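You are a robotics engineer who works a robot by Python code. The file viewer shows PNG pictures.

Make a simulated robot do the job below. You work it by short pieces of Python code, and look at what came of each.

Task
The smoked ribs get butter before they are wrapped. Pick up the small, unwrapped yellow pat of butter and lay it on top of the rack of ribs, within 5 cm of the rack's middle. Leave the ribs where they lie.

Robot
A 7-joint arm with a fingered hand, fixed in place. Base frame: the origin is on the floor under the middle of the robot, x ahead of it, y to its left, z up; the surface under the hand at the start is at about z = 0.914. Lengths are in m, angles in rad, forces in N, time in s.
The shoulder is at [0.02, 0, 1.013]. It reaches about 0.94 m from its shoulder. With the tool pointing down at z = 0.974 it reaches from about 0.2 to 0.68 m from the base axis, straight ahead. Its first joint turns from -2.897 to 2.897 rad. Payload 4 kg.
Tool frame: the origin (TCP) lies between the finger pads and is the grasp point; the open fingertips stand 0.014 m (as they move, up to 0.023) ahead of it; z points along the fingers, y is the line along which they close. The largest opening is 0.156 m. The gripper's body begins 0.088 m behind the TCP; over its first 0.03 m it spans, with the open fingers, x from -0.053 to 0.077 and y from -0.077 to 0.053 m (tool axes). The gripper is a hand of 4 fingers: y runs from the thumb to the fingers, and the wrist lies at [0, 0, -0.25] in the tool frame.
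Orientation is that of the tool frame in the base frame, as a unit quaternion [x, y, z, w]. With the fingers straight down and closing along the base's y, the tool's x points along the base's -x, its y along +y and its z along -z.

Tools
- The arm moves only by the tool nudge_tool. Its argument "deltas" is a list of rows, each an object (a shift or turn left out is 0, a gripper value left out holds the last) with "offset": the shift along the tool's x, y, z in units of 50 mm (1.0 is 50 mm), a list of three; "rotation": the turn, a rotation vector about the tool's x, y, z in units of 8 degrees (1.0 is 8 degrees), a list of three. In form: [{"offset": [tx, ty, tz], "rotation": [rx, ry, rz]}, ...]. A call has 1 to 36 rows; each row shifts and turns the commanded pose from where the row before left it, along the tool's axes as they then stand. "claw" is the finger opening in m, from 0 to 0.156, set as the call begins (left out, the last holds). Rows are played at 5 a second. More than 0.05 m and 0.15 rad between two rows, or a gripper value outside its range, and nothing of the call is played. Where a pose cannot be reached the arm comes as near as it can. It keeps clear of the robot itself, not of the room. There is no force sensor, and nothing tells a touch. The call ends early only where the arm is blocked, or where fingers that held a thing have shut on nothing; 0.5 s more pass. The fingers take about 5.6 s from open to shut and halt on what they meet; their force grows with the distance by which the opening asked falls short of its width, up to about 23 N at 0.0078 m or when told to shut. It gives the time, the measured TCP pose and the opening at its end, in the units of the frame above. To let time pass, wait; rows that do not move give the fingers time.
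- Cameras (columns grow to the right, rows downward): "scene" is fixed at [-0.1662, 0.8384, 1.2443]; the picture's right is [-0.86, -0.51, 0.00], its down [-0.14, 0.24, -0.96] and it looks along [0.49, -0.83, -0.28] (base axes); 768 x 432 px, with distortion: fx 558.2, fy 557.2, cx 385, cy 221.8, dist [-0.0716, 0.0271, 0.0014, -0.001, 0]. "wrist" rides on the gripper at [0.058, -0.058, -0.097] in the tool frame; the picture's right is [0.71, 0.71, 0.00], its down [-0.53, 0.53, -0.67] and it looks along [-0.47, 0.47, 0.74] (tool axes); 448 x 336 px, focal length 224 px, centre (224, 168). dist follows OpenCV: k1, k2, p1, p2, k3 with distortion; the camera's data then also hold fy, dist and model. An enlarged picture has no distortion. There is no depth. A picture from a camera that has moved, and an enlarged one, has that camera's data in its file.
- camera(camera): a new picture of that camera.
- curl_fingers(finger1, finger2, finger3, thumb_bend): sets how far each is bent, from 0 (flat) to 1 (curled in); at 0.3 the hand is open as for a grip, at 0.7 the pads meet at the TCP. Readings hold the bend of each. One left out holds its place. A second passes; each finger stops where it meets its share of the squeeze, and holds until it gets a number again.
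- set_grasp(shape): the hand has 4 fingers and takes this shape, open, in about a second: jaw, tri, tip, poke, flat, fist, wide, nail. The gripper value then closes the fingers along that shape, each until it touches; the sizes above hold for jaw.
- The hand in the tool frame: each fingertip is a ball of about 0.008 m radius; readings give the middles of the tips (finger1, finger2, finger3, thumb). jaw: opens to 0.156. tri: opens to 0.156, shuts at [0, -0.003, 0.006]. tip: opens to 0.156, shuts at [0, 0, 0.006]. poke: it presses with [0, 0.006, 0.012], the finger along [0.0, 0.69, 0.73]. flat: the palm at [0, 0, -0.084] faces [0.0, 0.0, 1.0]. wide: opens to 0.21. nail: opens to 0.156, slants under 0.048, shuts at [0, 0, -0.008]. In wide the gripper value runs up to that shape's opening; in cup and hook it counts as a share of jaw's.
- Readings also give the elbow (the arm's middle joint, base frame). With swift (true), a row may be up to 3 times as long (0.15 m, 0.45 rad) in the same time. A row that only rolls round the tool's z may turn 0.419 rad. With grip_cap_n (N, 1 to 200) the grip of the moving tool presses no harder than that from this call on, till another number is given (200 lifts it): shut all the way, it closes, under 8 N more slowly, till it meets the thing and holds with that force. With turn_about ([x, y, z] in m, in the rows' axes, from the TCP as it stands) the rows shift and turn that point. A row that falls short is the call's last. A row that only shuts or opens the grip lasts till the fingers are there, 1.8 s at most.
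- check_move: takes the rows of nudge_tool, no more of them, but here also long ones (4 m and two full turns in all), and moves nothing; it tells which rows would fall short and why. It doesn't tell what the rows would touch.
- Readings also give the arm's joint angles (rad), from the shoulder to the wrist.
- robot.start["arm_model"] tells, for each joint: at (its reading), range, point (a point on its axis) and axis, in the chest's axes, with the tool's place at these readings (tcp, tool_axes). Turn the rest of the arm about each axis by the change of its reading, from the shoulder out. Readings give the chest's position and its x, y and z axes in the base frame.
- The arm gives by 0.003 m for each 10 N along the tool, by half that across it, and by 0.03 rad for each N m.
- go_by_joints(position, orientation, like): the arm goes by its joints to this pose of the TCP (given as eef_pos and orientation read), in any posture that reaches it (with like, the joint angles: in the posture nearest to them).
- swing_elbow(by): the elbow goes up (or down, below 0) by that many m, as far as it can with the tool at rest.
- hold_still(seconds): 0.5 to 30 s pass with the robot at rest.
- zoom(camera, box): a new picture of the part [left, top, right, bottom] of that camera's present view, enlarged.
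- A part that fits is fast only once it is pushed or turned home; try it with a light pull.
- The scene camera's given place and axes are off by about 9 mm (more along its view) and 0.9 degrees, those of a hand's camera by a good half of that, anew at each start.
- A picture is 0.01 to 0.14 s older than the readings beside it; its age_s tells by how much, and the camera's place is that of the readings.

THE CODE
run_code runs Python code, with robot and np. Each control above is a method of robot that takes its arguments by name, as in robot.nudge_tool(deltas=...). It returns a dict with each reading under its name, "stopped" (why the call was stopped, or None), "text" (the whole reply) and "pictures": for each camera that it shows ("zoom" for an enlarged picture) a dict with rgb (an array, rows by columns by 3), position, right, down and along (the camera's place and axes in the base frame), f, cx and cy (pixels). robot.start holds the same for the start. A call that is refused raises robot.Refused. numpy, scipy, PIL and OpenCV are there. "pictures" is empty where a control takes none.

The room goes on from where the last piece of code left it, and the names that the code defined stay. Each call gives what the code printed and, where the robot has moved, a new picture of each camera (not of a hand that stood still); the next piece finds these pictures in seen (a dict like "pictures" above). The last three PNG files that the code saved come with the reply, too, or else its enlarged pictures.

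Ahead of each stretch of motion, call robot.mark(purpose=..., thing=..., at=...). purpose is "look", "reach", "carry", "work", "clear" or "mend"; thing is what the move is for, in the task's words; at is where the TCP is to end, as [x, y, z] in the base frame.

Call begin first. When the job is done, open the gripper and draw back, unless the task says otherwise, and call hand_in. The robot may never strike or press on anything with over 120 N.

Request:
begin()

```text
The code runs in /workdir/runs/start0.
clock: 0.0
eef_pos: [0.3921, 0.1176, 1.1772]
orientation: [0.0, 1.0, 0.0, 0.002]
grip_width: 0.1558
shape: jaw
bend: [0.3, 0.3, 0.3, 0.3]
fingertips: [[0.086, 0.0, 0.0055], [0.0003, 0.0861, 0.0065], [-0.0852, -0.0006, 0.007], [-0.0006, -0.0861, 0.0061]]
joint angles: [-2.044, -0.356, -1.358, 1.44, 2.787, -1.766, 2.199]
elbow: [0.1033, -0.0766, 1.3222]
chest position: [0.0003, -0.0014, 1.0143]
chest axes: [[1.0, 0.0004, 0.0], [-0.0004, 1.0, 0.0], [0.0, 0.0, 1.0]]
at 0 s; pictures: scene, wrist
```

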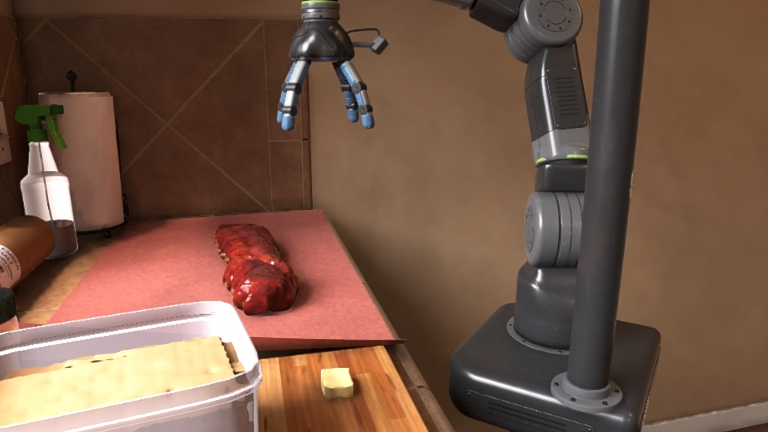

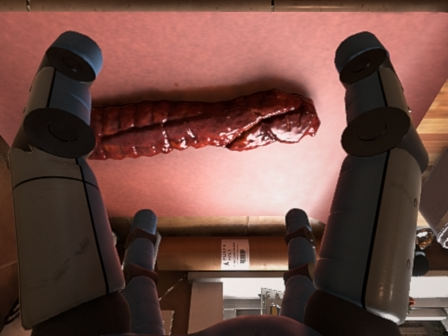

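```python
print(robot.start.keys())
for k,v in robot.start['pictures'].items():
    print(k,{a:b for a,b in v.items() if a!='rgb'})
print(robot.start['arm_model'])
z1=robot.zoom(camera='scene',box=[280,335,408,420])
z2=robot.zoom(camera='scene',box=[170,200,370,330])
z3=robot.zoom(camera='wrist',box=[0,0,448,336])
for z in (z1,z2,z3):
    print({a:(b if a!='rgb' else b.shape) for a,b in z['pictures']['zoom'].items()})
```

```text
dict_keys(['stopped', 'text', 'clock', 'eef_pos', 'orientation', 'grip_width', 'shape', 'bend', 'fingertips', 'joint angles', 'elbow', 'chest position', 'chest axes', 'pictures', 'arm_model'])
scene {'position': array([-0.1662,  0.8384,  1.2443]), 'right': array([-0.8619, -0.5071,  0.    ]), 'down': array([-0.1427,  0.2425, -0.9596]), 'along': array([ 0.4867, -0.827 , -0.2814]), 'f': 558.2, 'cx': 385.0, 'cy': 221.8, 'fy': 557.2, 'dist': array([-0.0716,  0.0271,  0.0014, -0.001 ,  0.    ]), 'model': 'radial', 'age_s': 0.082}
wrist {'position': array([0.3338, 0.0589, 1.2728]), 'right': array([-7.067e-01,  7.075e-01, -7.000e-04]), 'down': array([0.526 , 0.5263, 0.6681]), 'along': array([ 0.473 ,  0.4719, -0.7441]), 'f': 224.1, 'cx': 224.0, 'cy': 168.0, 'age_s': 0.028}
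{'at': [-2.0443, -0.35552, -1.35734, 1.43937, 2.78712, -1.7668, 2.19946], 'range': [[-2.86234, 2.86234], [-1.46608, 2.05949], [-2.56563, 2.56563], [0.03491, 2.56563], [-2.86234, 2.86234], [-2.00713, 0.95993], [-3.00197, 3.00197]], 'point': [[0.02, 0.0, -0.1647], [0.02, 0.0, 0.0], [0.0355, -0.0303, 0.0916], [0.1007, -0.0777, 0.3081], [0.1953, -0.025, 0.3652], [0.3918, 0.1178, 0.4137], [0.3919, 0.1179, 0.3437]], 'axis': [[0.0, 0.0, -1.0], [-0.89, -0.456, 0.0], [0.1588, -0.3098, 0.9374], [-0.6063, 0.7187, 0.3402], [0.7933, 0.5764, 0.196], [0.5878, -0.809, 0.0001], [0.0012, 0.0007, -1.0]], 'slides': [False, False, False, False, False, False, False], 'tcp': [0.3921, 0.118, 0.1634], 'tool_axes': [[-1.0, 0.0004, -0.0012], [0.0004, 1.0, 0.0007], [0.0012, 0.0007, -1.0]]}
{'position': array([-0.1662,  0.8384,  1.2443]), 'right': array([-0.8619, -0.5071,  0.    ]), 'down': array([-0.1427,  0.2425, -0.9596]), 'along': array([ 0.4867, -0.827 , -0.2814]), 'f': 2802.9, 'cx': 591.3, 'cy': -570.7, 'age_s': 0.082, 'rgb': (435, 768, 3)}
{'position': array([-0.1662,  0.8384,  1.2443]), 'right': array([-0.8619, -0.5071,  0.    ]), 'down': array([-0.1427,  0.2425, -0.9596]), 'along': array([ 0.4867, -0.827 , -0.2814]), 'f': 1846.0, 'cx': 768.1, 'cy': 73.2, 'age_s': 0.082, 'rgb': (435, 768, 3)}
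{'position': array([0.3338, 0.0589, 1.2728]), 'right': array([-7.067e-01,  7.075e-01, -7.000e-04]), 'down': array([0.526 , 0.5263, 0.6681]), 'along': array([ 0.473 ,  0.4719, -0.7441]), 'f': 224.1, 'cx': 224.0, 'cy': 168.0, 'age_s': 0.028, 'rgb': (336, 448, 3)}
at 0 s; pictures: 002_zoom.png, 003_zoom.png, 004_zoom.png
```

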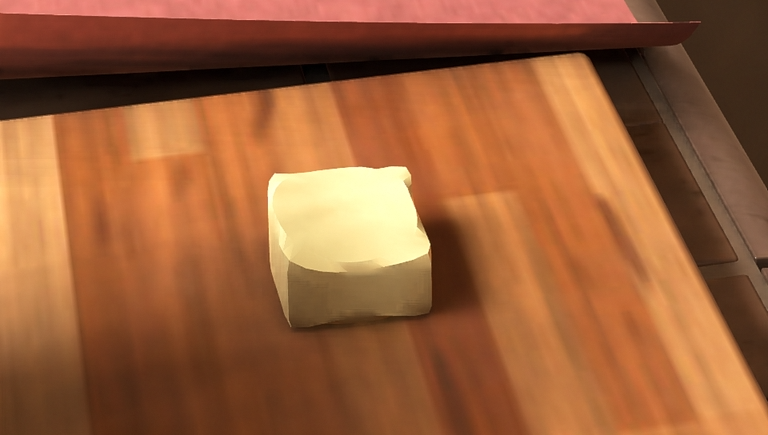

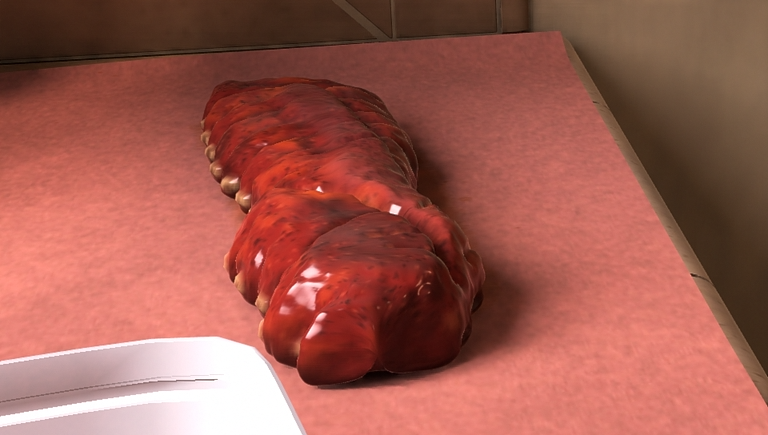

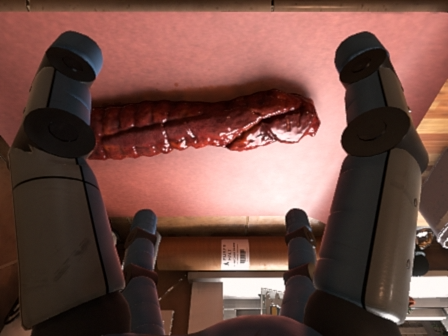

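```python
import cv2
from PIL import Image
from scipy.spatial.transform import Rotation as R
def ray(p,u,v):
    if 'dist' in p:
        K=np.array([[p['f'],0,p['cx']],[0,p['fy'],p['cy']],[0,0,1]])
        x,y=cv2.undistortPoints(np.array([[[u,v]]],float),K,np.array(p['dist']))[0,0]
    else:
        x=(u-p['cx'])/p['f'];y=(v-p['cy'])/p['f']
    d=np.array(p['along'])+x*np.array(p['right'])+y*np.array(p['down'])
    return np.array(p['position']),d/np.linalg.norm(d)
def onz(p,u,v,z):
    o,d=ray(p,u,v);return o+d*(z-o[2])/d[2]
def proj(p,X):
    X=np.array(X)-p['position']
    c=np.array([X@p['right'],X@p['down'],X@p['along']])
    if 'dist' in p:
        K=np.array([[p['f'],0,p['cx']],[0,p['fy'],p['cy']],[0,0,1]])
        return cv2.projectPoints(c[None],np.zeros(3),np.zeros(3),K,np.array(p['dist']))[0][0,0]
    return np.array([p['cx']+p['f']*c[0]/c[2],p['cy']+p['f']*c[1]/c[2]])
def tri(*rs):
    A=np.zeros((3,3));b=np.zeros(3)
    for o,d in rs:
        M=np.eye(3)-np.outer(d,d);A+=M;b+=M@o
    X=np.linalg.solve(A,b)
    return X,[np.linalg.norm(np.cross(X-o,d)) for o,d in rs]
np.set_printoptions(precision=4,suppress=True)
S=robot.start['pictures']['scene'];W=robot.start['pictures']['wrist']
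Z1=z1['pictures']['zoom'];Z2=z2['pictures']['zoom']
for z in (0.914,0.93,0.945):
    print(z,'pat bottom',onz(Z1,291,327,z),onz(Z1,431,313,z),onz(Z1,270,250,z))
    print('  top',[onz(Z1,u,v,z+0.018) for u,v in [(289,262),(430,250),(408,167),(273,174)]])
print('ribs wrist',[onz(W,u,v,0.93) for u,v in [(320,120),(92,108),(92,158),(200,100),(200,148),(280,90),(280,142)]])
print('ribs scene',[onz(Z2,u,v,0.93) for u,v in [(370,375),(215,90),(370,95),(230,270),(480,280)]])
Image.fromarray(W['rgb']).resize((1344,1008),Image.LANCZOS).save('w.png')
Image.fromarray(S['rgb']).resize((1536,864),Image.LANCZOS).save('s.png')
```

```text
0.914 pat bottom [0.133  0.4485 0.914 ] [0.1115 0.4303 0.914 ] [0.1531 0.4285 0.914 ]
  top [array([0.13  , 0.4523, 0.932 ]), array([0.1084, 0.4348, 0.932 ]), array([0.1295, 0.4114, 0.932 ]), array([0.1521, 0.4279, 0.932 ])]
0.93 pat bottom [0.1185 0.4674 0.93  ] [0.0981 0.45   0.93  ] [0.1377 0.4484 0.93  ]
  top [array([0.1148, 0.4721, 0.948 ]), array([0.0943, 0.4555, 0.948 ]), array([0.1143, 0.4333, 0.948 ]), array([0.1358, 0.4489, 0.948 ])]
0.945 pat bottom [0.1049 0.4851 0.945 ] [0.0855 0.4686 0.945 ] [0.1232 0.467  0.945 ]
  top [array([0.1006, 0.4907, 0.963 ]), array([0.0812, 0.4748, 0.963 ]), array([0.1001, 0.4538, 0.963 ]), array([0.1205, 0.4687, 0.963 ])]
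ribs wrist [array([0.356 , 0.3147, 0.93  ]), array([0.6119, 0.027 , 0.93  ]), array([0.7175, 0.0729, 0.93  ]), array([0.4747, 0.1445, 0.93  ]), array([0.5478, 0.2078, 0.93  ]), array([0.3736, 0.2223, 0.93  ]), array([0.432, 0.304, 0.93 ])]
ribs scene [array([0.2994, 0.3522, 0.93  ]), array([0.6394, 0.1095, 0.93  ]), array([0.5541, 0.071 , 0.93  ]), array([0.4258, 0.3032, 0.93  ]), array([0.3229, 0.256 , 0.93  ])]
at 0 s; pictures: w.png, s.png
```

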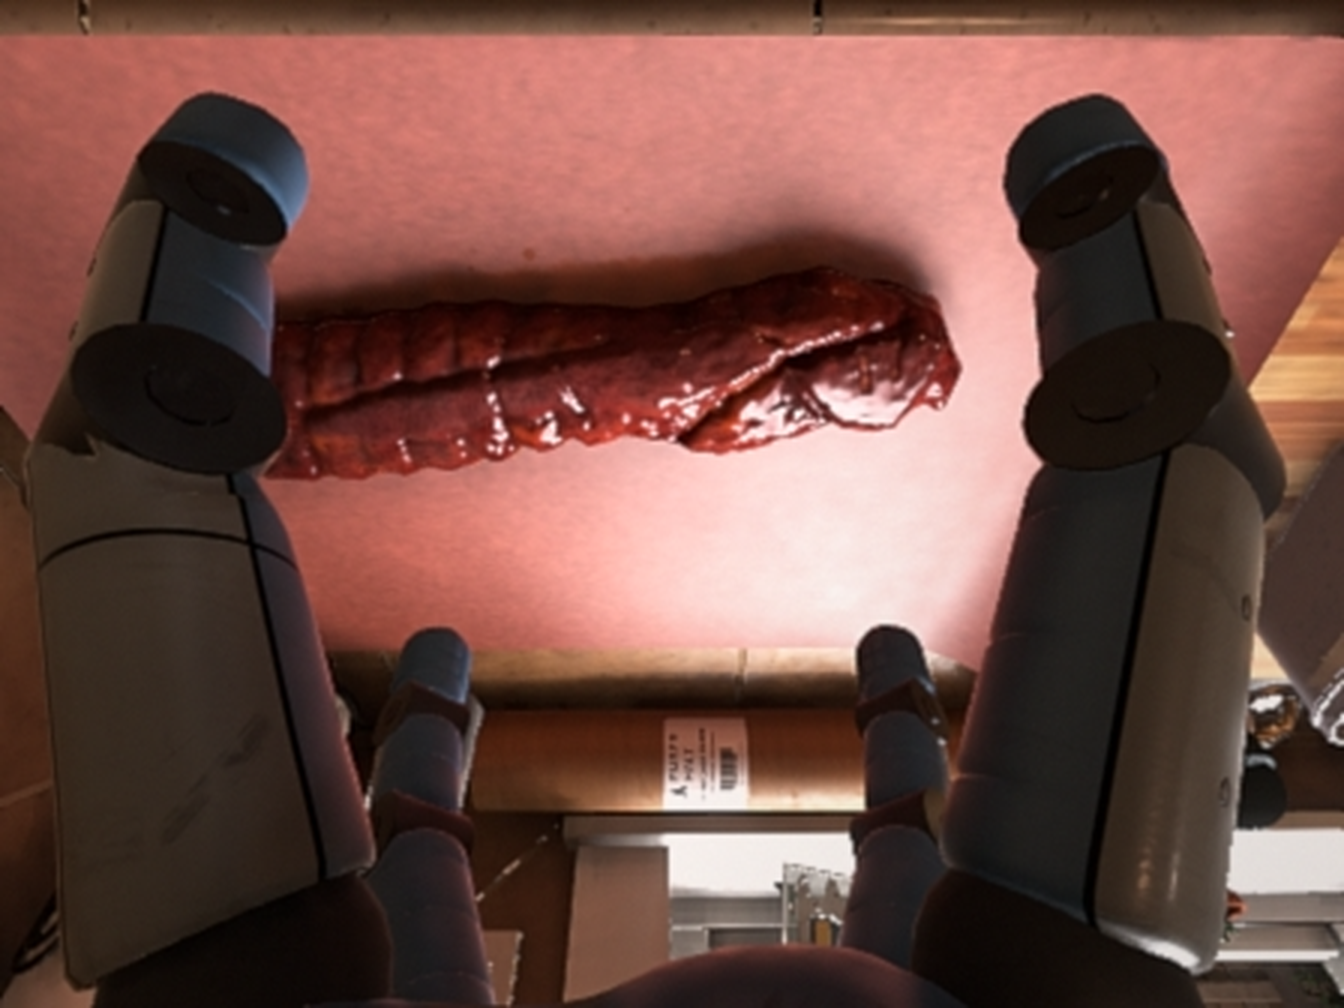

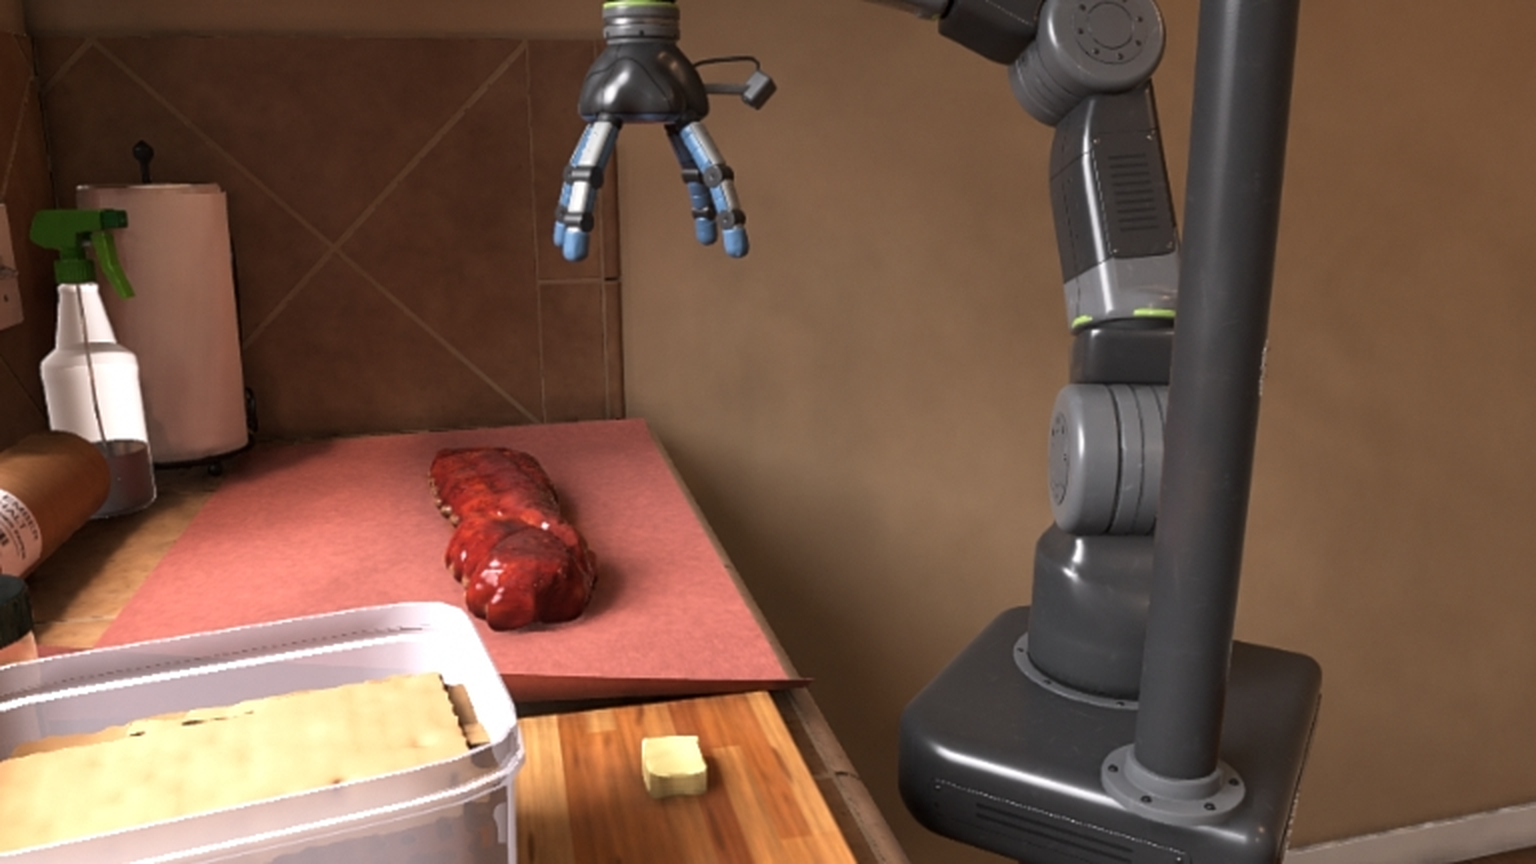

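```python
for z in (0.98,1.0,1.02,1.04,1.06):
    print(z,[onz(S,u,v,z) for u,v in [(260,372),(232,304),(0,335),(0,425)]])
print('board corner',onz(S,384,346,0.93),onz(S,428,431,0.93),onz(S,260,358,0.93))
print('wrist board/tub',[onz(W,u,v,0.93) for u,v in [(447,80),(418,128),(420,205),(447,150)]])
Rm=R.from_quat(robot.start['orientation']).as_matrix()
tips=[np.array(robot.start['eef_pos'])+Rm@np.array(t) for t in robot.start['fingertips']]
z4=robot.zoom(camera='scene',box=[260,60,400,140]);Z4=z4['pictures']['zoom']
im=Z4['rgb'].copy()
for t in tips:
    p=proj(Z4,t);print(p);cv2.circle(im,(int(p[0]),int(p[1])),int(Z4['f']*0.008/np.linalg.norm(t-Z4['position'])),(0,255,0),1)
Image.fromarray(im).save('a.png')
z5=robot.zoom(camera='scene',box=[0,270,290,432]);Image.fromarray(z5['pictures']['zoom']['rgb']).save('b.png')
z6=robot.zoom(camera='wrist',box=[330,70,448,270]);Image.fromarray(z6['pictures']['zoom']['rgb']).save('c.png')
```

```text
0.98 [array([0.1471, 0.5228, 0.98  ]), array([0.2724, 0.4321, 0.98  ]), array([0.4205, 0.6097, 0.98  ]), array([0.2647, 0.6842, 0.98  ])]
1.0 [array([0.1234, 0.5467, 1.    ]), array([0.2392, 0.4628, 1.    ]), array([0.3761, 0.627 , 1.    ]), array([0.2321, 0.6959, 1.    ])]
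1.02 [array([0.0997, 0.5706, 1.02  ]), array([0.206 , 0.4936, 1.02  ]), array([0.3317, 0.6443, 1.02  ]), array([0.1994, 0.7076, 1.02  ])]
1.04 [array([0.076 , 0.5945, 1.04  ]), array([0.1728, 0.5243, 1.04  ]), array([0.2873, 0.6616, 1.04  ]), array([0.1668, 0.7192, 1.04  ])]
1.06 [array([0.0523, 0.6184, 1.06  ]), array([0.1397, 0.5551, 1.06  ]), array([0.2429, 0.679 , 1.06  ]), array([0.1342, 0.7309, 1.06  ])]
board corner [0.123  0.3491 0.93  ] [0.012  0.4608 0.93  ] [0.2261 0.4416 0.93  ]
wrist board/tub [array([0.1851, 0.3888, 0.93  ]), array([0.2415, 0.4519, 0.93  ]), array([0.3023, 0.6952, 0.93  ]), array([0.2168, 0.5456, 0.93  ])]
[533.4382 267.6665]
[100.5103 279.7414]
[ 76.0394 246.2667]
[454.7209 236.9323]
at 0 s; pictures: a.png, b.png, c.png
```

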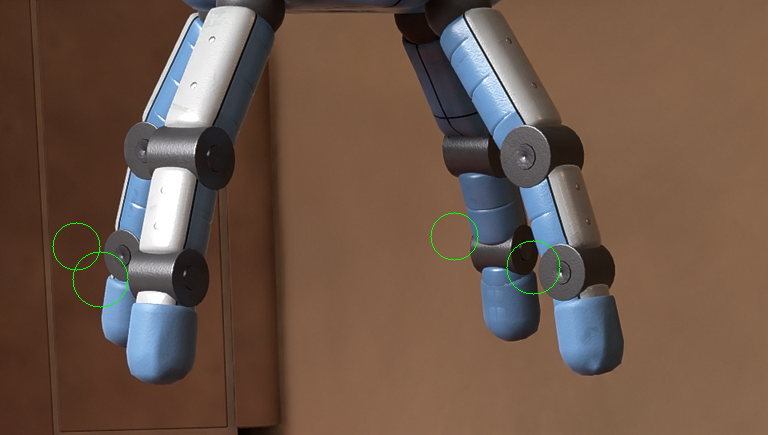

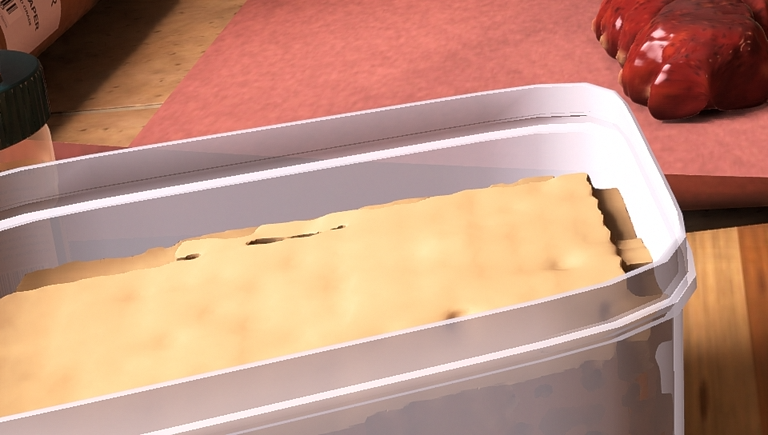

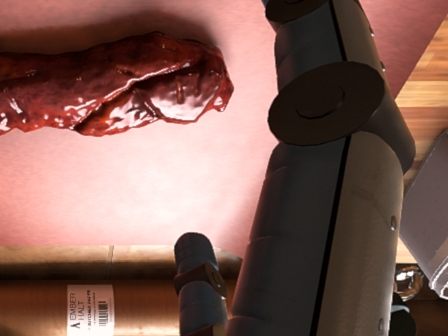

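```python
from scipy.optimize import least_squares
def corr(p,x):
    q=dict(p);Rr=R.from_rotvec(x[:3]).as_matrix()
    for k in('right','down','along'): q[k]=Rr@np.array(p[k])
    q['position']=np.array(p['position'])+x[3:6];return q
obs=[(590,347),(161,357),(129,323),(511,316)]
def res(x):
    q=corr(Z4,x)
    r=[(proj(q,t)-o)/5 for t,o in zip(tips,obs)]
    return np.concatenate(r+[x[:3]/0.012,x[3:]/0.007])
sol=least_squares(res,np.zeros(6));xs=sol.x;print(xs,sol.fun)
Sc=corr(S,xs);Z1c=corr(Z1,xs);Z2c=corr(Z2,xs)
for z in (0.914,0.93,0.945):
    print(z,'pat bottom',onz(Z1c,291,327,z),onz(Z1c,431,313,z),onz(Z1c,270,250,z))
    print('  top',[onz(Z1c,u,v,z+0.015) for u,v in [(289,262),(430,250),(408,167),(273,174)]])
print('ribs scene',[onz(Z2c,u,v,z) for u,v,z in [(370,375,.92),(215,90,.94),(370,95,.94),(230,270,.93),(480,280,.93)]])
for z in (0.98,1.0,1.02,1.04,1.06):
    print(z,[onz(Sc,u,v,z) for u,v in [(260,372),(232,304),(0,335),(0,425)]])
print('paper edge scene',onz(Sc,322,210,.915),onz(Sc,393,339,.915),'wrist',onz(W,10,11.7,.915),onz(W,440,12,.915))
im=S['rgb'].copy()
for X in [(0.02,0,1.013),(0.02,0,0.849),robot.start['elbow']]:
    p=proj(Sc,X);cv2.circle(im,(int(p[0]),int(p[1])),3,(0,255,0),1)
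Image.fromarray(im).save('a.png')
```

```text
[-0.0171 -0.0093  0.0116  0.006   0.0015  0.0053] [-0.1442 -0.065  -0.3045  0.3071  0.7743 -0.0224 -0.4716 -0.4483 -1.4235
 -0.7732  0.9649  0.8569  0.2103  0.7547]
0.914 pat bottom [0.1607 0.4299 0.914 ] [0.1385 0.4104 0.914 ] [0.1825 0.4085 0.914 ]
  top [array([0.161 , 0.4294, 0.929 ]), array([0.1385, 0.4104, 0.929 ]), array([0.1617, 0.3851, 0.929 ]), array([0.1854, 0.4029, 0.929 ])]
0.93 pat bottom [0.1454 0.4494 0.93  ] [0.1243 0.4309 0.93  ] [0.1662 0.4291 0.93  ]
  top [array([0.145 , 0.4499, 0.945 ]), array([0.1236, 0.4318, 0.945 ]), array([0.1456, 0.4078, 0.945 ]), array([0.1682, 0.4247, 0.945 ])]
0.945 pat bottom [0.131  0.4677 0.945 ] [0.1109 0.4501 0.945 ] [0.1509 0.4484 0.945 ]
  top [array([0.13  , 0.4691, 0.96  ]), array([0.1096, 0.4519, 0.96  ]), array([0.1306, 0.429 , 0.96  ]), array([0.152 , 0.4452, 0.96  ])]
ribs scene [array([0.3578, 0.3088, 0.92  ]), array([0.6989, 0.0777, 0.94  ]), array([0.6094, 0.0364, 0.94  ]), array([0.4808, 0.2709, 0.93  ]), array([0.3715, 0.2194, 0.93  ])]
0.98 [array([0.1762, 0.5067, 0.98  ]), array([0.3142, 0.4081, 0.98  ]), array([0.4655, 0.6006, 0.98  ]), array([0.295 , 0.6791, 0.98  ])]
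1.0 [array([0.1512, 0.5314, 1.    ]), array([0.279 , 0.4401, 1.    ]), array([0.4191, 0.6184, 1.    ]), array([0.2612, 0.6911, 1.    ])]
1.02 [array([0.1263, 0.5561, 1.02  ]), array([0.2438, 0.4722, 1.02  ]), array([0.3727, 0.6361, 1.02  ]), array([0.2275, 0.703 , 1.02  ])]
1.04 [array([0.1013, 0.5809, 1.04  ]), array([0.2086, 0.5042, 1.04  ]), array([0.3263, 0.6539, 1.04  ]), array([0.1937, 0.7149, 1.04  ])]
1.06 [array([0.0764, 0.6056, 1.06  ]), array([0.1734, 0.5362, 1.06  ]), array([0.2798, 0.6716, 1.06  ]), array([0.1599, 0.7268, 1.06  ])]
paper edge scene [ 0.6659 -0.2264  0.915 ] [0.1683 0.2756 0.915 ] wrist [ 0.5649 -0.11    0.915 ] [0.164  0.2918 0.915 ]
at 0 s; pictures: a.png
```

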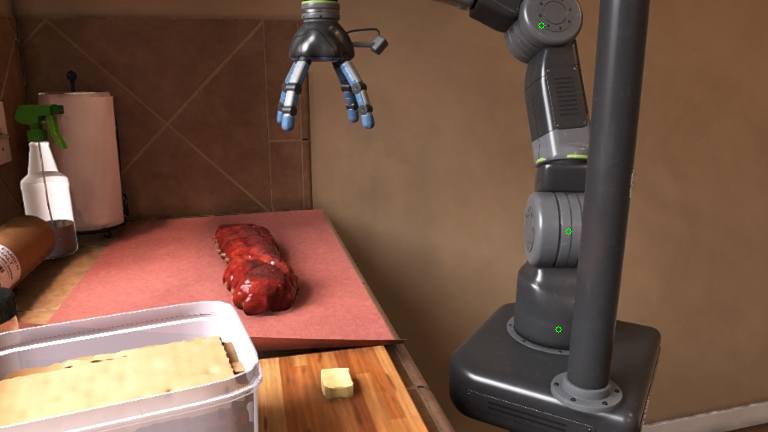

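```python
from scipy.spatial.transform import Slerp
R0=R.from_quat([0,1,0,0])
def Ryaw(deg): return R.from_euler('z',deg,degrees=True)*R0
cmd={'p':np.array(robot.start['eef_pos']),'R':R.from_quat(robot.start['orientation'])}
def rows_from(poses):
    p,Rc=cmd['p'],cmd['R'];rows=[]
    for q,Rq in poses:
        rows.append({'offset':(Rc.inv().apply(q-p)/0.05).tolist(),'rotation':((Rc.inv()*Rq).as_rotvec()/np.radians(8)).tolist()})
        p,Rc=q,Rq
    return rows
def path(pts,R1,n):
    # bezier through control points, eased in and out by arc length
    P=[cmd['p']]+[np.array(p,float) for p in pts]
    def bz(t):
        Q=P
        while len(Q)>1: Q=[(1-t)*a+t*b for a,b in zip(Q[:-1],Q[1:])]
        return Q[0]
    ts=np.linspace(0,1,200);C=np.array([bz(t) for t in ts]);L=np.r_[0,np.cumsum(np.linalg.norm(np.diff(C,axis=0),axis=1))]
    sl=Slerp([0,1],R.concatenate([cmd['R'],R1]));out=[]
    for i in range(1,n+1):
        s=0.5-0.5*np.cos(np.pi*i/n)
        out.append((bz(np.interp(s*L[-1],L,ts)),sl(min(s,1))))
    return out
def show(r):
    for k in('stopped','clock','eef_pos','orientation','grip_width','bend','fingertips','joint angles','elbow'): print(k,r.get(k))
def go(poses,**kw):
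    r=robot.nudge_tool(deltas=rows_from(poses),**kw)
    cmd['p'],cmd['R']=poses[-1];show(r);return r
ps=path([(0.30,0.36,1.19),(0.143,0.428,1.075)],Ryaw(41),16)
rw=rows_from(ps);print(max(np.linalg.norm(r['offset']) for r in rw))
print(np.array([p for p,_ in ps]))
print(robot.check_move(deltas=rw)['text'])
ps2=ps+[(np.array([0.143,0.428,0.94]),Ryaw(41))]
print(robot.check_move(deltas=rows_from(ps2))['text'])
```

```text
0.8376618935296554
[[0.3906 0.1215 1.1774]
 [0.3862 0.1328 1.1779]
 [0.3787 0.1512 1.1784]
 [0.368  0.1757 1.1784]
 [0.354  0.205  1.1774]
 [0.3366 0.2377 1.1746]
 [0.3159 0.2719 1.1694]
 [0.2923 0.3055 1.1614]
 [0.2665 0.3367 1.1505]
 [0.2399 0.3638 1.1372]
 [0.2139 0.3858 1.1224]
 [0.1903 0.4026 1.1077]
 [0.1704 0.4145 1.0944]
 [0.1554 0.4223 1.084 ]
 [0.1461 0.4266 1.0773]
 [0.143  0.428  1.075 ]]
would fall short: row 10, 11, 12, 13, 14, 15, 16 (row 10: joint 1 at its end (1 is at the shoulder); short by 0.032 m and 0.052 rad; another posture of the arm reaches the last pose)
fingertips at the last pose, as now bent (base frame): [[0.078, 0.372, 1.07], [0.086, 0.494, 1.07], [0.208, 0.485, 1.069], [0.199, 0.364, 1.069]]
would fall short: row 10, 11, 12, 13, 14, 15, 16, 17 (row 10: joint 1 at its end (1 is at the shoulder); short by 0.032 m and 0.052 rad; another posture of the arm reaches the last pose)
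fingertips at the last pose, as now bent (base frame): [[0.078, 0.372, 0.935], [0.086, 0.494, 0.935], [0.207, 0.485, 0.934], [0.199, 0.364, 0.934]]
at 0 s; pictures: scene, wrist
```

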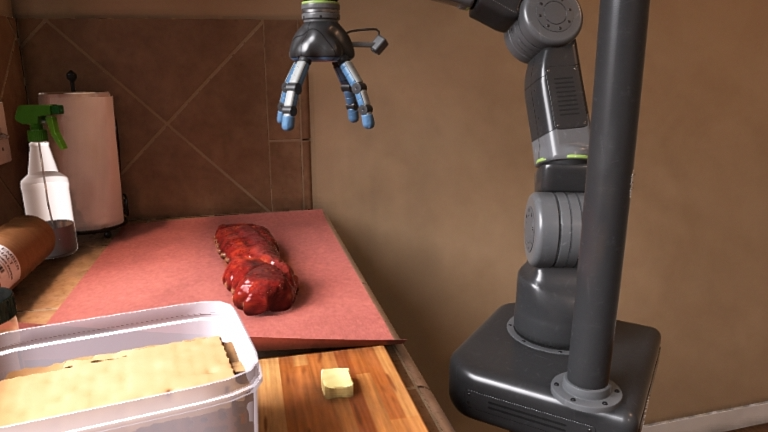

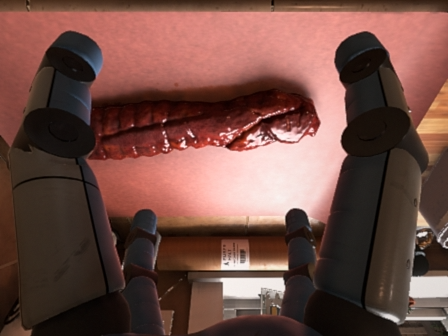

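```python
am=robot.start['arm_model'];q0=np.array(am['at']);rng=np.array(am['range']);PT=np.array(am['point']);AX=np.array(am['axis']);AX/=np.linalg.norm(AX,axis=1)[:,None]
ch=np.array([0,0,1.0135])
def fk(q,allp=False):
    Rm=np.eye(3);t=np.zeros(3);pts=[]
    for i in range(7):
        pts.append(Rm@PT[i]+t+ch)
        Ri=R.from_rotvec(AX[i]*(q[i]-q0[i])).as_matrix()
        t=t+Rm@(PT[i]-Ri@PT[i]);Rm=Rm@Ri
    p=Rm@np.array(am['tcp'])+t+ch;Rt=Rm@np.array(am['tool_axes']).T
    return (p,Rt,pts) if allp else (p,Rt)
def ik(p,Rq,qi,qref=None,w=0.01,m=0.12,fix=None):
    qref=qi if qref is None else qref
    def f(q):
        pp,Rt=fk(q)
        r=[pp-p,0.3*(Rq.inv()*R.from_matrix(Rt)).as_rotvec(),w*(q-qref)]
        if fix is not None: r.append([q[fix[0]]-fix[1]])
        return np.concatenate(r)
    s=least_squares(f,np.clip(qi,rng[:,0]+m+1e-3,rng[:,1]-m-1e-3),bounds=(rng[:,0]+m,rng[:,1]-m))
    return s.x,np.linalg.norm(s.fun[:6])
rs=np.random.RandomState(0)
for tgt in ([0.143,0.428,1.10],[0.143,0.428,0.94]):
  print(tgt)
  for j1 in np.arange(-2.7,0.6,0.3):
    best=[]
    for k in range(6):
        qi=q0+rs.randn(7)*(0 if k==0 else 1.0);qi[0]=j1
        q,e=ik(np.array(tgt),Ryaw(41),qi,q0,w=0.002,m=0.03,fix=(0,j1))
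        if e<0.002: best.append((np.linalg.norm(q-q0),q))
    if best:
        d,q=min(best,key=lambda a:a[0]);print(round(j1,1),round(d,2),q.round(2),fk(q,True)[2][3].round(3))
    else: print(round(j1,1),None)
```

```text
[0.143, 0.428, 1.1]
-2.7 None
-2.4 None
-2.1 None
-1.8 None
-1.5 None
-1.2 None
-0.9 None
-0.6 None
-0.3 None
-0.0 None
0.3 None
0.6 None
[0.143, 0.428, 0.94]
-2.7 None
-2.4 None
-2.1 None
-1.8 None
-1.5 None
-1.2 None
-0.9 None
-0.6 None
-0.3 3.3 [-0.3   0.45  1.21  1.84  2.68 -1.17  2.51] [0.157 0.079 1.301]
-0.0 None
0.3 None
0.6 None
at 0 s; pictures: none, as the robot has not moved
```

```python
print(fk(q0))
for tgt in ([0.143,0.428,1.10],[0.143,0.428,0.94]):
  print(tgt);sols=[]
  for k in range(60):
    qi=rng[:,0]+rs.rand(7)*(rng[:,1]-rng[:,0])
    q,e=ik(np.array(tgt),Ryaw(41),qi,w=0.001,m=0.03)
    if e<0.002: sols.append(q)
  for q in sorted(sols,key=lambda q:q[0]): print(q.round(2),round(np.linalg.norm(q-q0),2),fk(q,True)[2][3].round(3))
```

```text
(array([0.3921, 0.118 , 1.1769]), array([[-1.    ,  0.0004,  0.0012],
       [ 0.0004,  1.    ,  0.0007],
       [-0.0012,  0.0007, -1.    ]]))
[0.143, 0.428, 1.1]
[-2.39  0.52 -1.56  1.49 -2.62 -1.63  1.73] 5.51 [-0.074  0.138  1.295]
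[-2.32  0.32 -1.29  1.49 -2.83 -1.56  1.9 ] 5.68 [-0.031  0.107  1.319]
[-2.32  0.32 -1.29  1.49 -2.83 -1.56  1.9 ] 5.68 [-0.031  0.107  1.319]
[-2.32  0.32 -1.29  1.49 -2.83 -1.56  1.9 ] 5.68 [-0.031  0.107  1.319]
[-2.32  0.88 -1.86  1.49 -2.27 -1.84  1.48] 5.28 [-0.12   0.204  1.229]
[-2.24  1.05 -1.99  1.49 -2.11 -1.98  1.38] 5.2 [-0.124  0.236  1.189]
[-2.24  1.05 -1.99  1.49 -2.1  -1.98  1.38] 5.2 [-0.124  0.236  1.189]
[-2.24  1.05 -1.99  1.49 -2.1  -1.98  1.38] 5.2 [-0.124  0.236  1.189]
[-2.24  1.05 -1.99  1.49 -2.1  -1.98  1.38] 5.2 [-0.124  0.236  1.189]
[-2.24  1.05 -1.99  1.49 -2.1  -1.98  1.38] 5.2 [-0.124  0.236  1.189]
[-2.24  1.05 -1.99  1.49 -2.1  -1.98  1.38] 5.2 [-0.124  0.236  1.189]
[-0.34  1.05  1.99  1.49  2.1  -1.98  2.91] 4.14 [0.268 0.124 1.189]
[-0.25  0.84  1.83  1.49  2.3  -1.82  2.79] 3.92 [0.24  0.093 1.238]
[-0.23  0.37  1.37  1.49  2.78 -1.57  2.43] 3.37 [0.133 0.064 1.315]
[-0.22  0.73  1.74  1.49  2.41 -1.75  2.72] 3.81 [0.22  0.082 1.26 ]
[-0.2   0.65  1.67  1.49  2.49 -1.7   2.65] 3.73 [0.202 0.074 1.276]
[-0.19  0.48  1.51  1.49  2.66 -1.62  2.53] 3.54 [0.163 0.066 1.301]
[-0.19  0.54  1.57  1.49  2.6  -1.64  2.57] 3.61 [0.177 0.068 1.293]
[ 0.75 -0.59  1.52  1.49 -2.55 -1.67  1.68] 6.7 [-0.086  0.15   1.285]
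[ 0.79 -0.37  1.78  1.49 -2.78 -1.57  1.86] 7.0 [-0.042  0.114  1.315]
[ 0.82 -0.32  1.85  1.49 -2.83 -1.56  1.9 ] 7.08 [-0.031  0.108  1.319]
[ 0.87 -0.98  1.2   1.49 -2.17 -1.92  1.42] 6.37 [-0.124  0.223  1.206]
[ 0.9  -1.05  1.15  1.49 -2.11 -1.98  1.38] 6.33 [-0.124  0.236  1.189]
[ 2.83 -0.99 -1.2   1.49  2.17 -1.92  2.88] 5.01 [0.261 0.113 1.205]
[ 2.83 -0.99 -1.2   1.49  2.17 -1.92  2.88] 5.01 [0.261 0.113 1.205]
[0.143, 0.428, 0.94]
[-2.33  1.3  -1.85  1.84 -1.91 -1.76  1.27] 5.11 [-0.167  0.251  1.11 ]
[-2.24  1.53 -2.    1.84 -1.73 -1.98  1.22] 5.06 [-0.155  0.276  1.041]
[-2.24  1.53 -2.    1.84 -1.73 -1.98  1.22] 5.06 [-0.155  0.276  1.041]
[-2.24  1.53 -2.    1.84 -1.73 -1.98  1.22] 5.06 [-0.155  0.276  1.041]
[-2.24  1.53 -2.    1.84 -1.73 -1.98  1.22] 5.06 [-0.155  0.276  1.041]
[-2.13  0.34 -0.98  1.84 -2.83 -1.13  1.9 ] 5.73 [-0.021  0.125  1.314]
[-0.46  0.34  0.98  1.84  2.83 -1.13  2.4 ] 3.01 [0.121 0.084 1.314]
[-0.46  0.34  0.98  1.84  2.83 -1.13  2.4 ] 3.01 [0.121 0.084 1.314]
[-0.46  0.34  0.98  1.84  2.83 -1.13  2.4 ] 3.01 [0.121 0.084 1.314]
[-0.37  0.39  1.1   1.84  2.76 -1.15  2.45] 3.16 [0.138 0.081 1.308]
[-0.29  0.47  1.23  1.84  2.66 -1.18  2.53] 3.33 [0.163 0.079 1.298]
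[-0.25  0.53  1.3   1.84  2.6  -1.21  2.58] 3.43 [0.178 0.077 1.29 ]
[-0.25  0.53  1.31  1.84  2.59 -1.21  2.58] 3.43 [0.179 0.077 1.29 ]
[-0.23  0.58  1.36  1.84  2.54 -1.23  2.62] 3.5 [0.192 0.077 1.282]
[-0.21  0.62  1.4   1.84  2.5  -1.25  2.65] 3.55 [0.202 0.077 1.275]
[-0.2   1.08  1.72  1.84  2.08 -1.57  2.93] 4.01 [0.291 0.093 1.173]
[ 0.77 -1.09  1.41  1.84 -2.07 -1.58  1.35] 6.37 [-0.161  0.225  1.168]
[ 0.77 -1.12  1.4   1.84 -2.05 -1.6   1.34] 6.36 [-0.163  0.228  1.161]
[ 0.78 -0.6   1.76  1.84 -2.52 -1.24  1.65] 6.83 [-0.089  0.159  1.279]
[ 0.78 -0.59  1.77  1.84 -2.53 -1.24  1.66] 6.85 [-0.087  0.157  1.281]
[ 0.79 -0.56  1.8   1.84 -2.56 -1.22  1.68] 6.88 [-0.081  0.154  1.285]
[ 0.86 -1.44  1.21  1.84 -1.81 -1.88  1.24] 6.19 [-0.163  0.266  1.07 ]
[ 0.86 -1.44  1.21  1.84 -1.81 -1.88  1.24] 6.19 [-0.163  0.266  1.07 ]
[ 0.86 -1.44  1.21  1.84 -1.81 -1.88  1.24] 6.19 [-0.163  0.266  1.07 ]
[ 1.02 -0.34  2.16  1.84 -2.83 -1.13  1.9 ] 7.35 [-0.021  0.125  1.314]
[ 2.69 -0.34 -2.16  1.84  2.83 -1.13  2.4 ] 4.86 [0.121 0.084 1.314]
at 0 s; pictures: none, as the robot has not moved
```

```python
tgt=np.array([0.143,0.426,1.14])
qt,e=ik(tgt,Ryaw(41),np.array([-0.19,0.52,1.56,1.4,2.62,-1.75,2.55]),w=0.001,m=0.05);print(qt,e)
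for s in np.linspace(0,1,11):
    p,Rt,pts=fk(q0+s*(qt-q0),True);print(round(s,1),p,Rt[:,2],pts[3])
```

```text
[-0.2292  0.5162  1.5645  1.3708  2.6171 -1.7416  2.5499] 4.463745876059298e-07
0.0 [0.3921 0.118  1.1769] [ 0.0012  0.0007 -1.    ] [ 0.1007 -0.0777  1.3216]
0.1 [0.3618 0.1583 1.2143] [ 0.1354 -0.0463 -0.9897] [ 0.071  -0.0567  1.3323]
0.2 [0.3301 0.2048 1.2309] [ 0.2397 -0.1022 -0.9655] [ 0.0494 -0.0294  1.3387]
0.3 [0.3002 0.2536 1.2273] [ 0.3108 -0.157  -0.9374] [0.0373 0.0011 1.3409]
0.4 [0.2735 0.3001 1.2072] [ 0.3486 -0.2026 -0.9151] [0.0353 0.0315 1.3395]
0.5 [0.2491 0.3406 1.1768] [ 0.3544 -0.2329 -0.9056] [0.0429 0.0588 1.3352]
0.6 [0.2255 0.3732 1.1443] [ 0.3298 -0.2435 -0.9121] [0.0591 0.0803 1.3289]
0.7 [0.2017 0.3976 1.1179] [ 0.2769 -0.2302 -0.9329] [0.082  0.0937 1.3215]
0.8 [0.1784 0.4147 1.1052] [ 0.1992 -0.1881 -0.9617] [0.1094 0.0975 1.3134]
0.9 [0.1578 0.4247 1.1118] [ 0.1034 -0.1125 -0.9883] [0.1391 0.0907 1.3052]
1.0 [0.143 0.426 1.14 ] [-0.  0. -1.] [0.1682 0.0728 1.2967]
at 0 s; pictures: none, as the robot has not moved
```

```python
tgt=np.array([0.140,0.423,1.175])
qt,e=ik(tgt,Ryaw(41),np.array([-0.27,0.48,1.56,1.3,2.64,-1.85,2.55]),w=0.001,m=0.05);print(qt,e)
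print(min(fk(q0+s*(qt-q0))[0][2] for s in np.linspace(0,1,21)))
robot.mark(purpose='reach',thing='pat of butter',at=[0.145,0.43,0.945])
r=robot.go_by_joints(position=tgt.tolist(),orientation=Ryaw(41).as_quat().tolist(),like=qt.tolist());show(r)
cmd['p'],cmd['R']=tgt,Ryaw(41)
```

```text
[-0.285   0.4982  1.5467  1.257   2.6241 -1.8343  2.5365] 5.062339854406022e-07
1.1400551423087257
stopped None
clock 6.1
eef_pos [0.1403, 0.4234, 1.1747]
orientation [-0.351, 0.936, 0.0, 0.0]
grip_width 0.1558
bend [0.3, 0.3, 0.3, 0.3]
fingertips [[0.086, 0.0, 0.0055], [0.0003, 0.0861, 0.0065], [-0.0852, -0.0006, 0.007], [-0.0006, -0.0861, 0.0061]]
joint angles [-0.29, 0.473, 1.51, 1.255, 2.655, -1.824, 2.513]
elbow [0.1508, 0.0795, 1.3003]
at 6 s; pictures: scene, wrist
```

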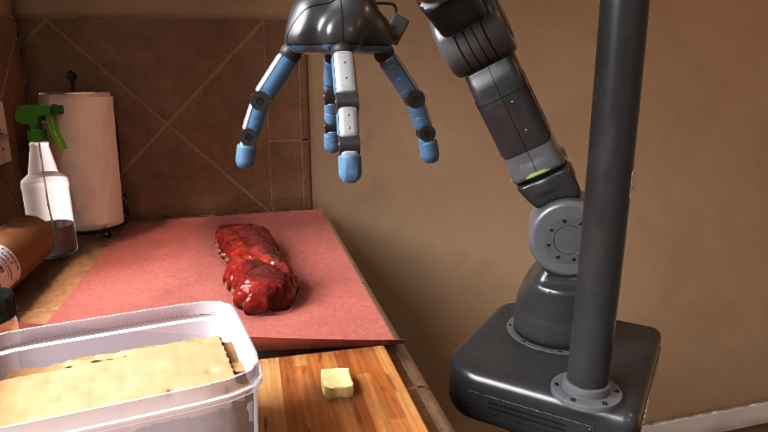

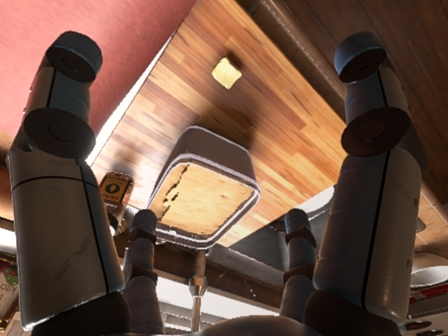

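```python
r1=r;W1=seen['wrist']
Rm=R.from_quat(r['orientation']).as_matrix()
tips1=[np.array(r['eef_pos'])+Rm@np.array(t) for t in r['fingertips']]
Z7=robot.zoom(camera='scene',box=[220,80,460,215])['pictures']['zoom']
im=Z7['rgb'].copy()
for t in tips1:
    p=proj(corr(Z7,xs),t);print(p);cv2.circle(im,(int(p[0]),int(p[1])),int(Z7['f']*0.008/np.linalg.norm(t-Z7['position'])),(0,255,0),1)
Image.fromarray(im).save('a.png')
Z8=robot.zoom(camera='wrist',box=[187,42,267,102])['pictures']['zoom'];Image.fromarray(Z8['rgb']).resize((896,672),Image.LANCZOS).save('b.png')
Z9=robot.zoom(camera='wrist',box=[110,110,310,260])['pictures']['zoom'];Image.fromarray(Z9['rgb']).resize((896,672),Image.LANCZOS).save('c.png')
print(Z8['rgb'].shape)
```

```text
[671.1167 252.9154]
[419.0392 318.5568]
[ 83.8322 273.295 ]
[357.8142 223.0171]
(336, 448, 3)
at 6 s; pictures: a.png, b.png, c.png
```

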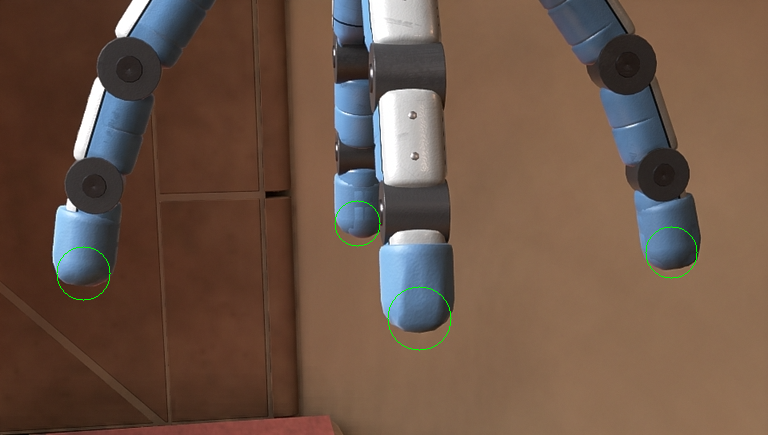

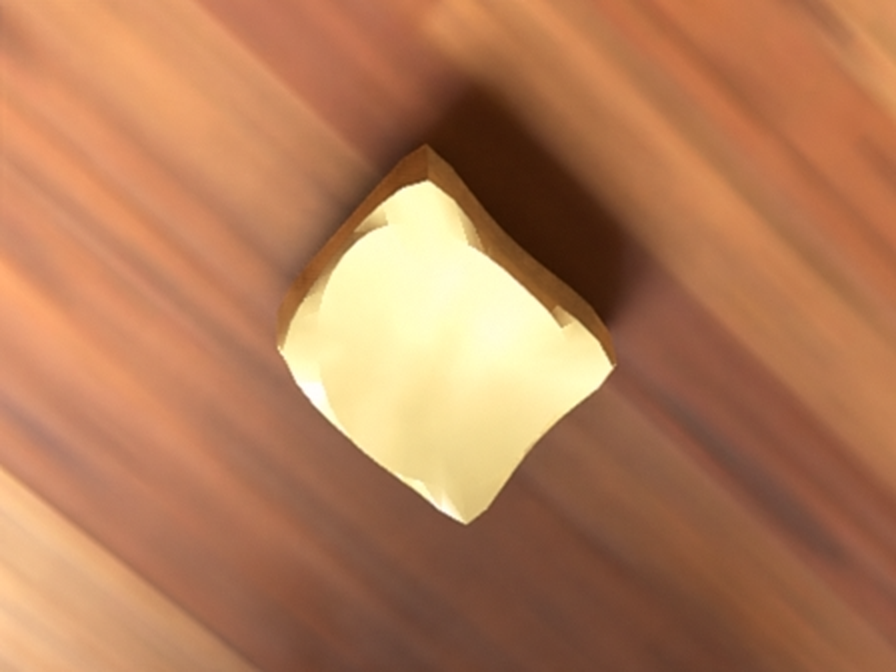

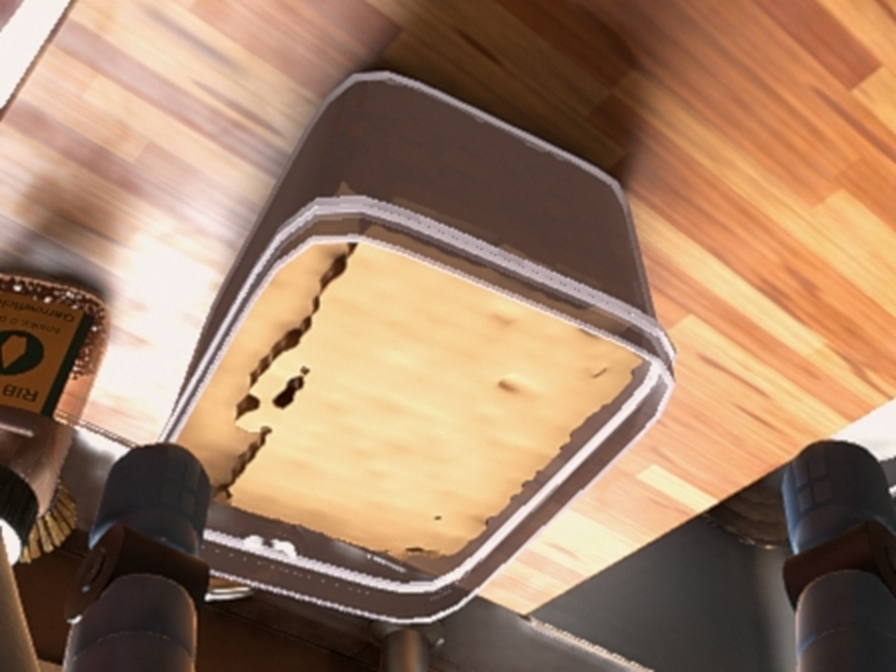

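```python
# tip ball centres: lowest point of the tip minus one 8 mm radius
def cen(Z,t,u,vb): return (u,vb-Z['f']*0.008/np.linalg.norm(t-Z['position']))
data=[(Z4,t,cen(Z4,t,*o)) for t,o in zip(tips,[(591,376),(160,385),(129,348),(512,341)])]+[(Z7,t,cen(Z7,t,*o)) for t,o in zip(tips1,[(671,269),(417,332),(84,285),(358,237)])]
def res(x):
    r=[(proj(corr(Z,x),t)-o)/(Z['f']*0.0012) for Z,t,o in data]
    return np.concatenate(r+[x[:3]/0.012,x[3:]/0.007])
sol=least_squares(res,np.zeros(6));xs=sol.x;print(xs,sol.fun)
Sc=corr(S,xs);Z1c=corr(Z1,xs);Z2c=corr(Z2,xs)
pairs=[((408,167),(428,181)),((273,174),(279,348)),((289,262),(466,523)),((430,250),(615,366))]
C=[]
for a,b in pairs:
    X,e=tri(ray(Z1c,*a),ray(Z8,b[0]/2,b[1]/2));C.append(X);print(X,e)
C=np.array(C);print(C.mean(0))
zt=C[:,2].mean()
Cw=np.array([onz(Z8,b[0]/2,b[1]/2,zt) for a,b in pairs]);print(Cw.mean(0))
for i in range(4):
    d=Cw[(i+1)%4]-Cw[i];print(np.linalg.norm(d),np.degrees(np.arctan2(d[1],d[0])))
for X,uv in((C[2],(291,327)),(C[3],(431,313))):
    print('bottom',tri(ray(Z1c,*uv),(X,np.array([0,0,1.]))))
print('tub',tri(ray(Sc,231,304),ray(Z9,330/2,238/2)),tri(ray(Sc,257,362),ray(Z9,668/2,372/2)))
```

```text
[-0.028  -0.0111  0.0122  0.005   0.0029 -0.0035] [-0.4095 -0.551   0.0256 -0.4139  1.3505  0.0938 -0.7826  0.0766 -0.1944
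 -0.2089  0.5267  0.2005 -0.4039  0.2239 -0.2177  0.3208 -2.3367 -0.9222
  1.0173  0.7095  0.4092 -0.4935]
[0.1348 0.4284 0.9561] [np.float64(0.004205214583013656), np.float64(0.004205214583013584)]
[0.1545 0.4458 0.9573] [np.float64(0.0036389901517449664), np.float64(0.0036389901517450084)]
[0.133  0.4692 0.9565] [np.float64(0.0037714569639413086), np.float64(0.003771456963941341)]
[0.1135 0.4513 0.9558] [np.float64(0.003985372695814074), np.float64(0.003985372695814074)]
[0.1339 0.4487 0.9564]
[0.1373 0.4508 0.9564]
0.02615611952507306 42.414567871533194
0.03165127328088273 132.71716550339386
0.02652685862777641 -136.50281010304673
0.0311541907763715 -46.60484116567733
bottom (array([0.1315, 0.4681, 0.9416]), [np.float64(0.0018629932378664705), np.float64(0.0018629932378663495)])
bottom (array([0.1119, 0.4501, 0.9416]), [np.float64(0.002000123995756105), np.float64(0.0020001239957560747)])
tub (array([0.1947, 0.5228, 1.0487]), [np.float64(0.005427991392591584), np.float64(0.005427991392591456)]) (array([0.0974, 0.5896, 1.0493]), [np.float64(0.0030605494571714392), np.float64(0.00306054945717125)])
at 6 s; pictures: none, as the robot has not moved
```

```python
ps=path([(0.130,0.445,1.09),(0.134,0.449,0.995)],Ryaw(43),19)
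c=robot.check_move(deltas=rows_from(ps+[(np.array([0.134,0.449,0.955]),Ryaw(43))]))['text'];print(c)
if 'would fall short' not in c:
    robot.mark(purpose='reach',thing='pat of butter',at=[0.134,0.449,0.957])
    r=go(ps,claw=0.055)
```

```text
every row is in reach
fingertips at the last pose, as now bent (base frame): [[0.071, 0.391, 0.949], [0.075, 0.512, 0.949], [0.197, 0.508, 0.949], [0.193, 0.386, 0.949]]
stopped None
clock 10.2
eef_pos [0.1346, 0.4487, 0.9959]
orientation [-0.367, 0.93, -0.001, -0.002]
grip_width 0.0551
bend [0.56, 0.56, 0.56, 0.56]
fingertips [[0.0352, -0.0003, 0.0062], [-0.0003, 0.0349, 0.0062], [-0.0348, 0.0003, 0.0062], [0.0001, -0.035, 0.0062]]
joint angles [-0.293, 0.592, 1.398, 1.67, 2.55, -1.396, 2.594]
elbow [0.1881, 0.0885, 1.2806]
at 10 s; pictures: scene, wrist
```

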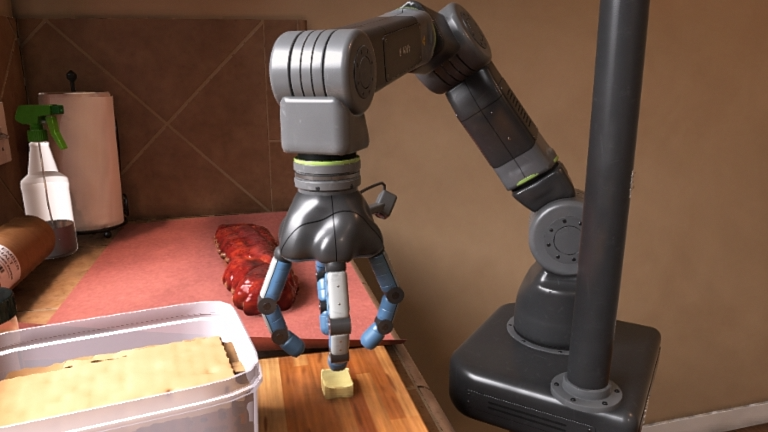

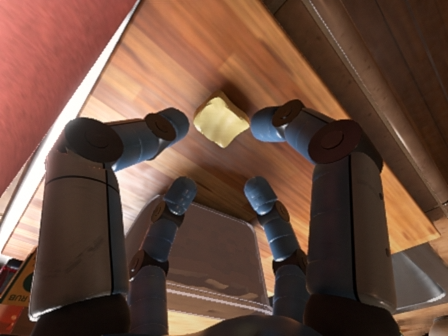

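```python
r2=r
Rm=R.from_quat(r['orientation']).as_matrix()
tips2=[np.array(r['eef_pos'])+Rm@np.array(t) for t in r['fingertips']]
def draw(Z,Zc,tp,pts,name,k=1):
    im=np.array(Image.fromarray(Z['rgb']).resize((Z['rgb'].shape[1]*k,Z['rgb'].shape[0]*k),Image.LANCZOS))
    for t in tp:
        p=proj(Zc,t)*k;cv2.circle(im,(int(p[0]),int(p[1])),int(k*Z['f']*0.008/np.linalg.norm(t-Z['position'])),(0,255,0),1)
    for t in pts:
        p=proj(Zc,t)*k;cv2.circle(im,(int(p[0]),int(p[1])),3,(0,0,255),-1)
    Image.fromarray(im).save(name)
ZA=robot.zoom(camera='scene',box=[245,300,435,410])['pictures']['zoom'];draw(ZA,corr(ZA,xs),tips2,C,'a.png',2)
ZB=robot.zoom(camera='wrist',box=[134,82,314,217])['pictures']['zoom'];draw(ZB,ZB,tips2,C,'b.png',3)
```

```text
at 10 s; pictures: a.png, b.png
```

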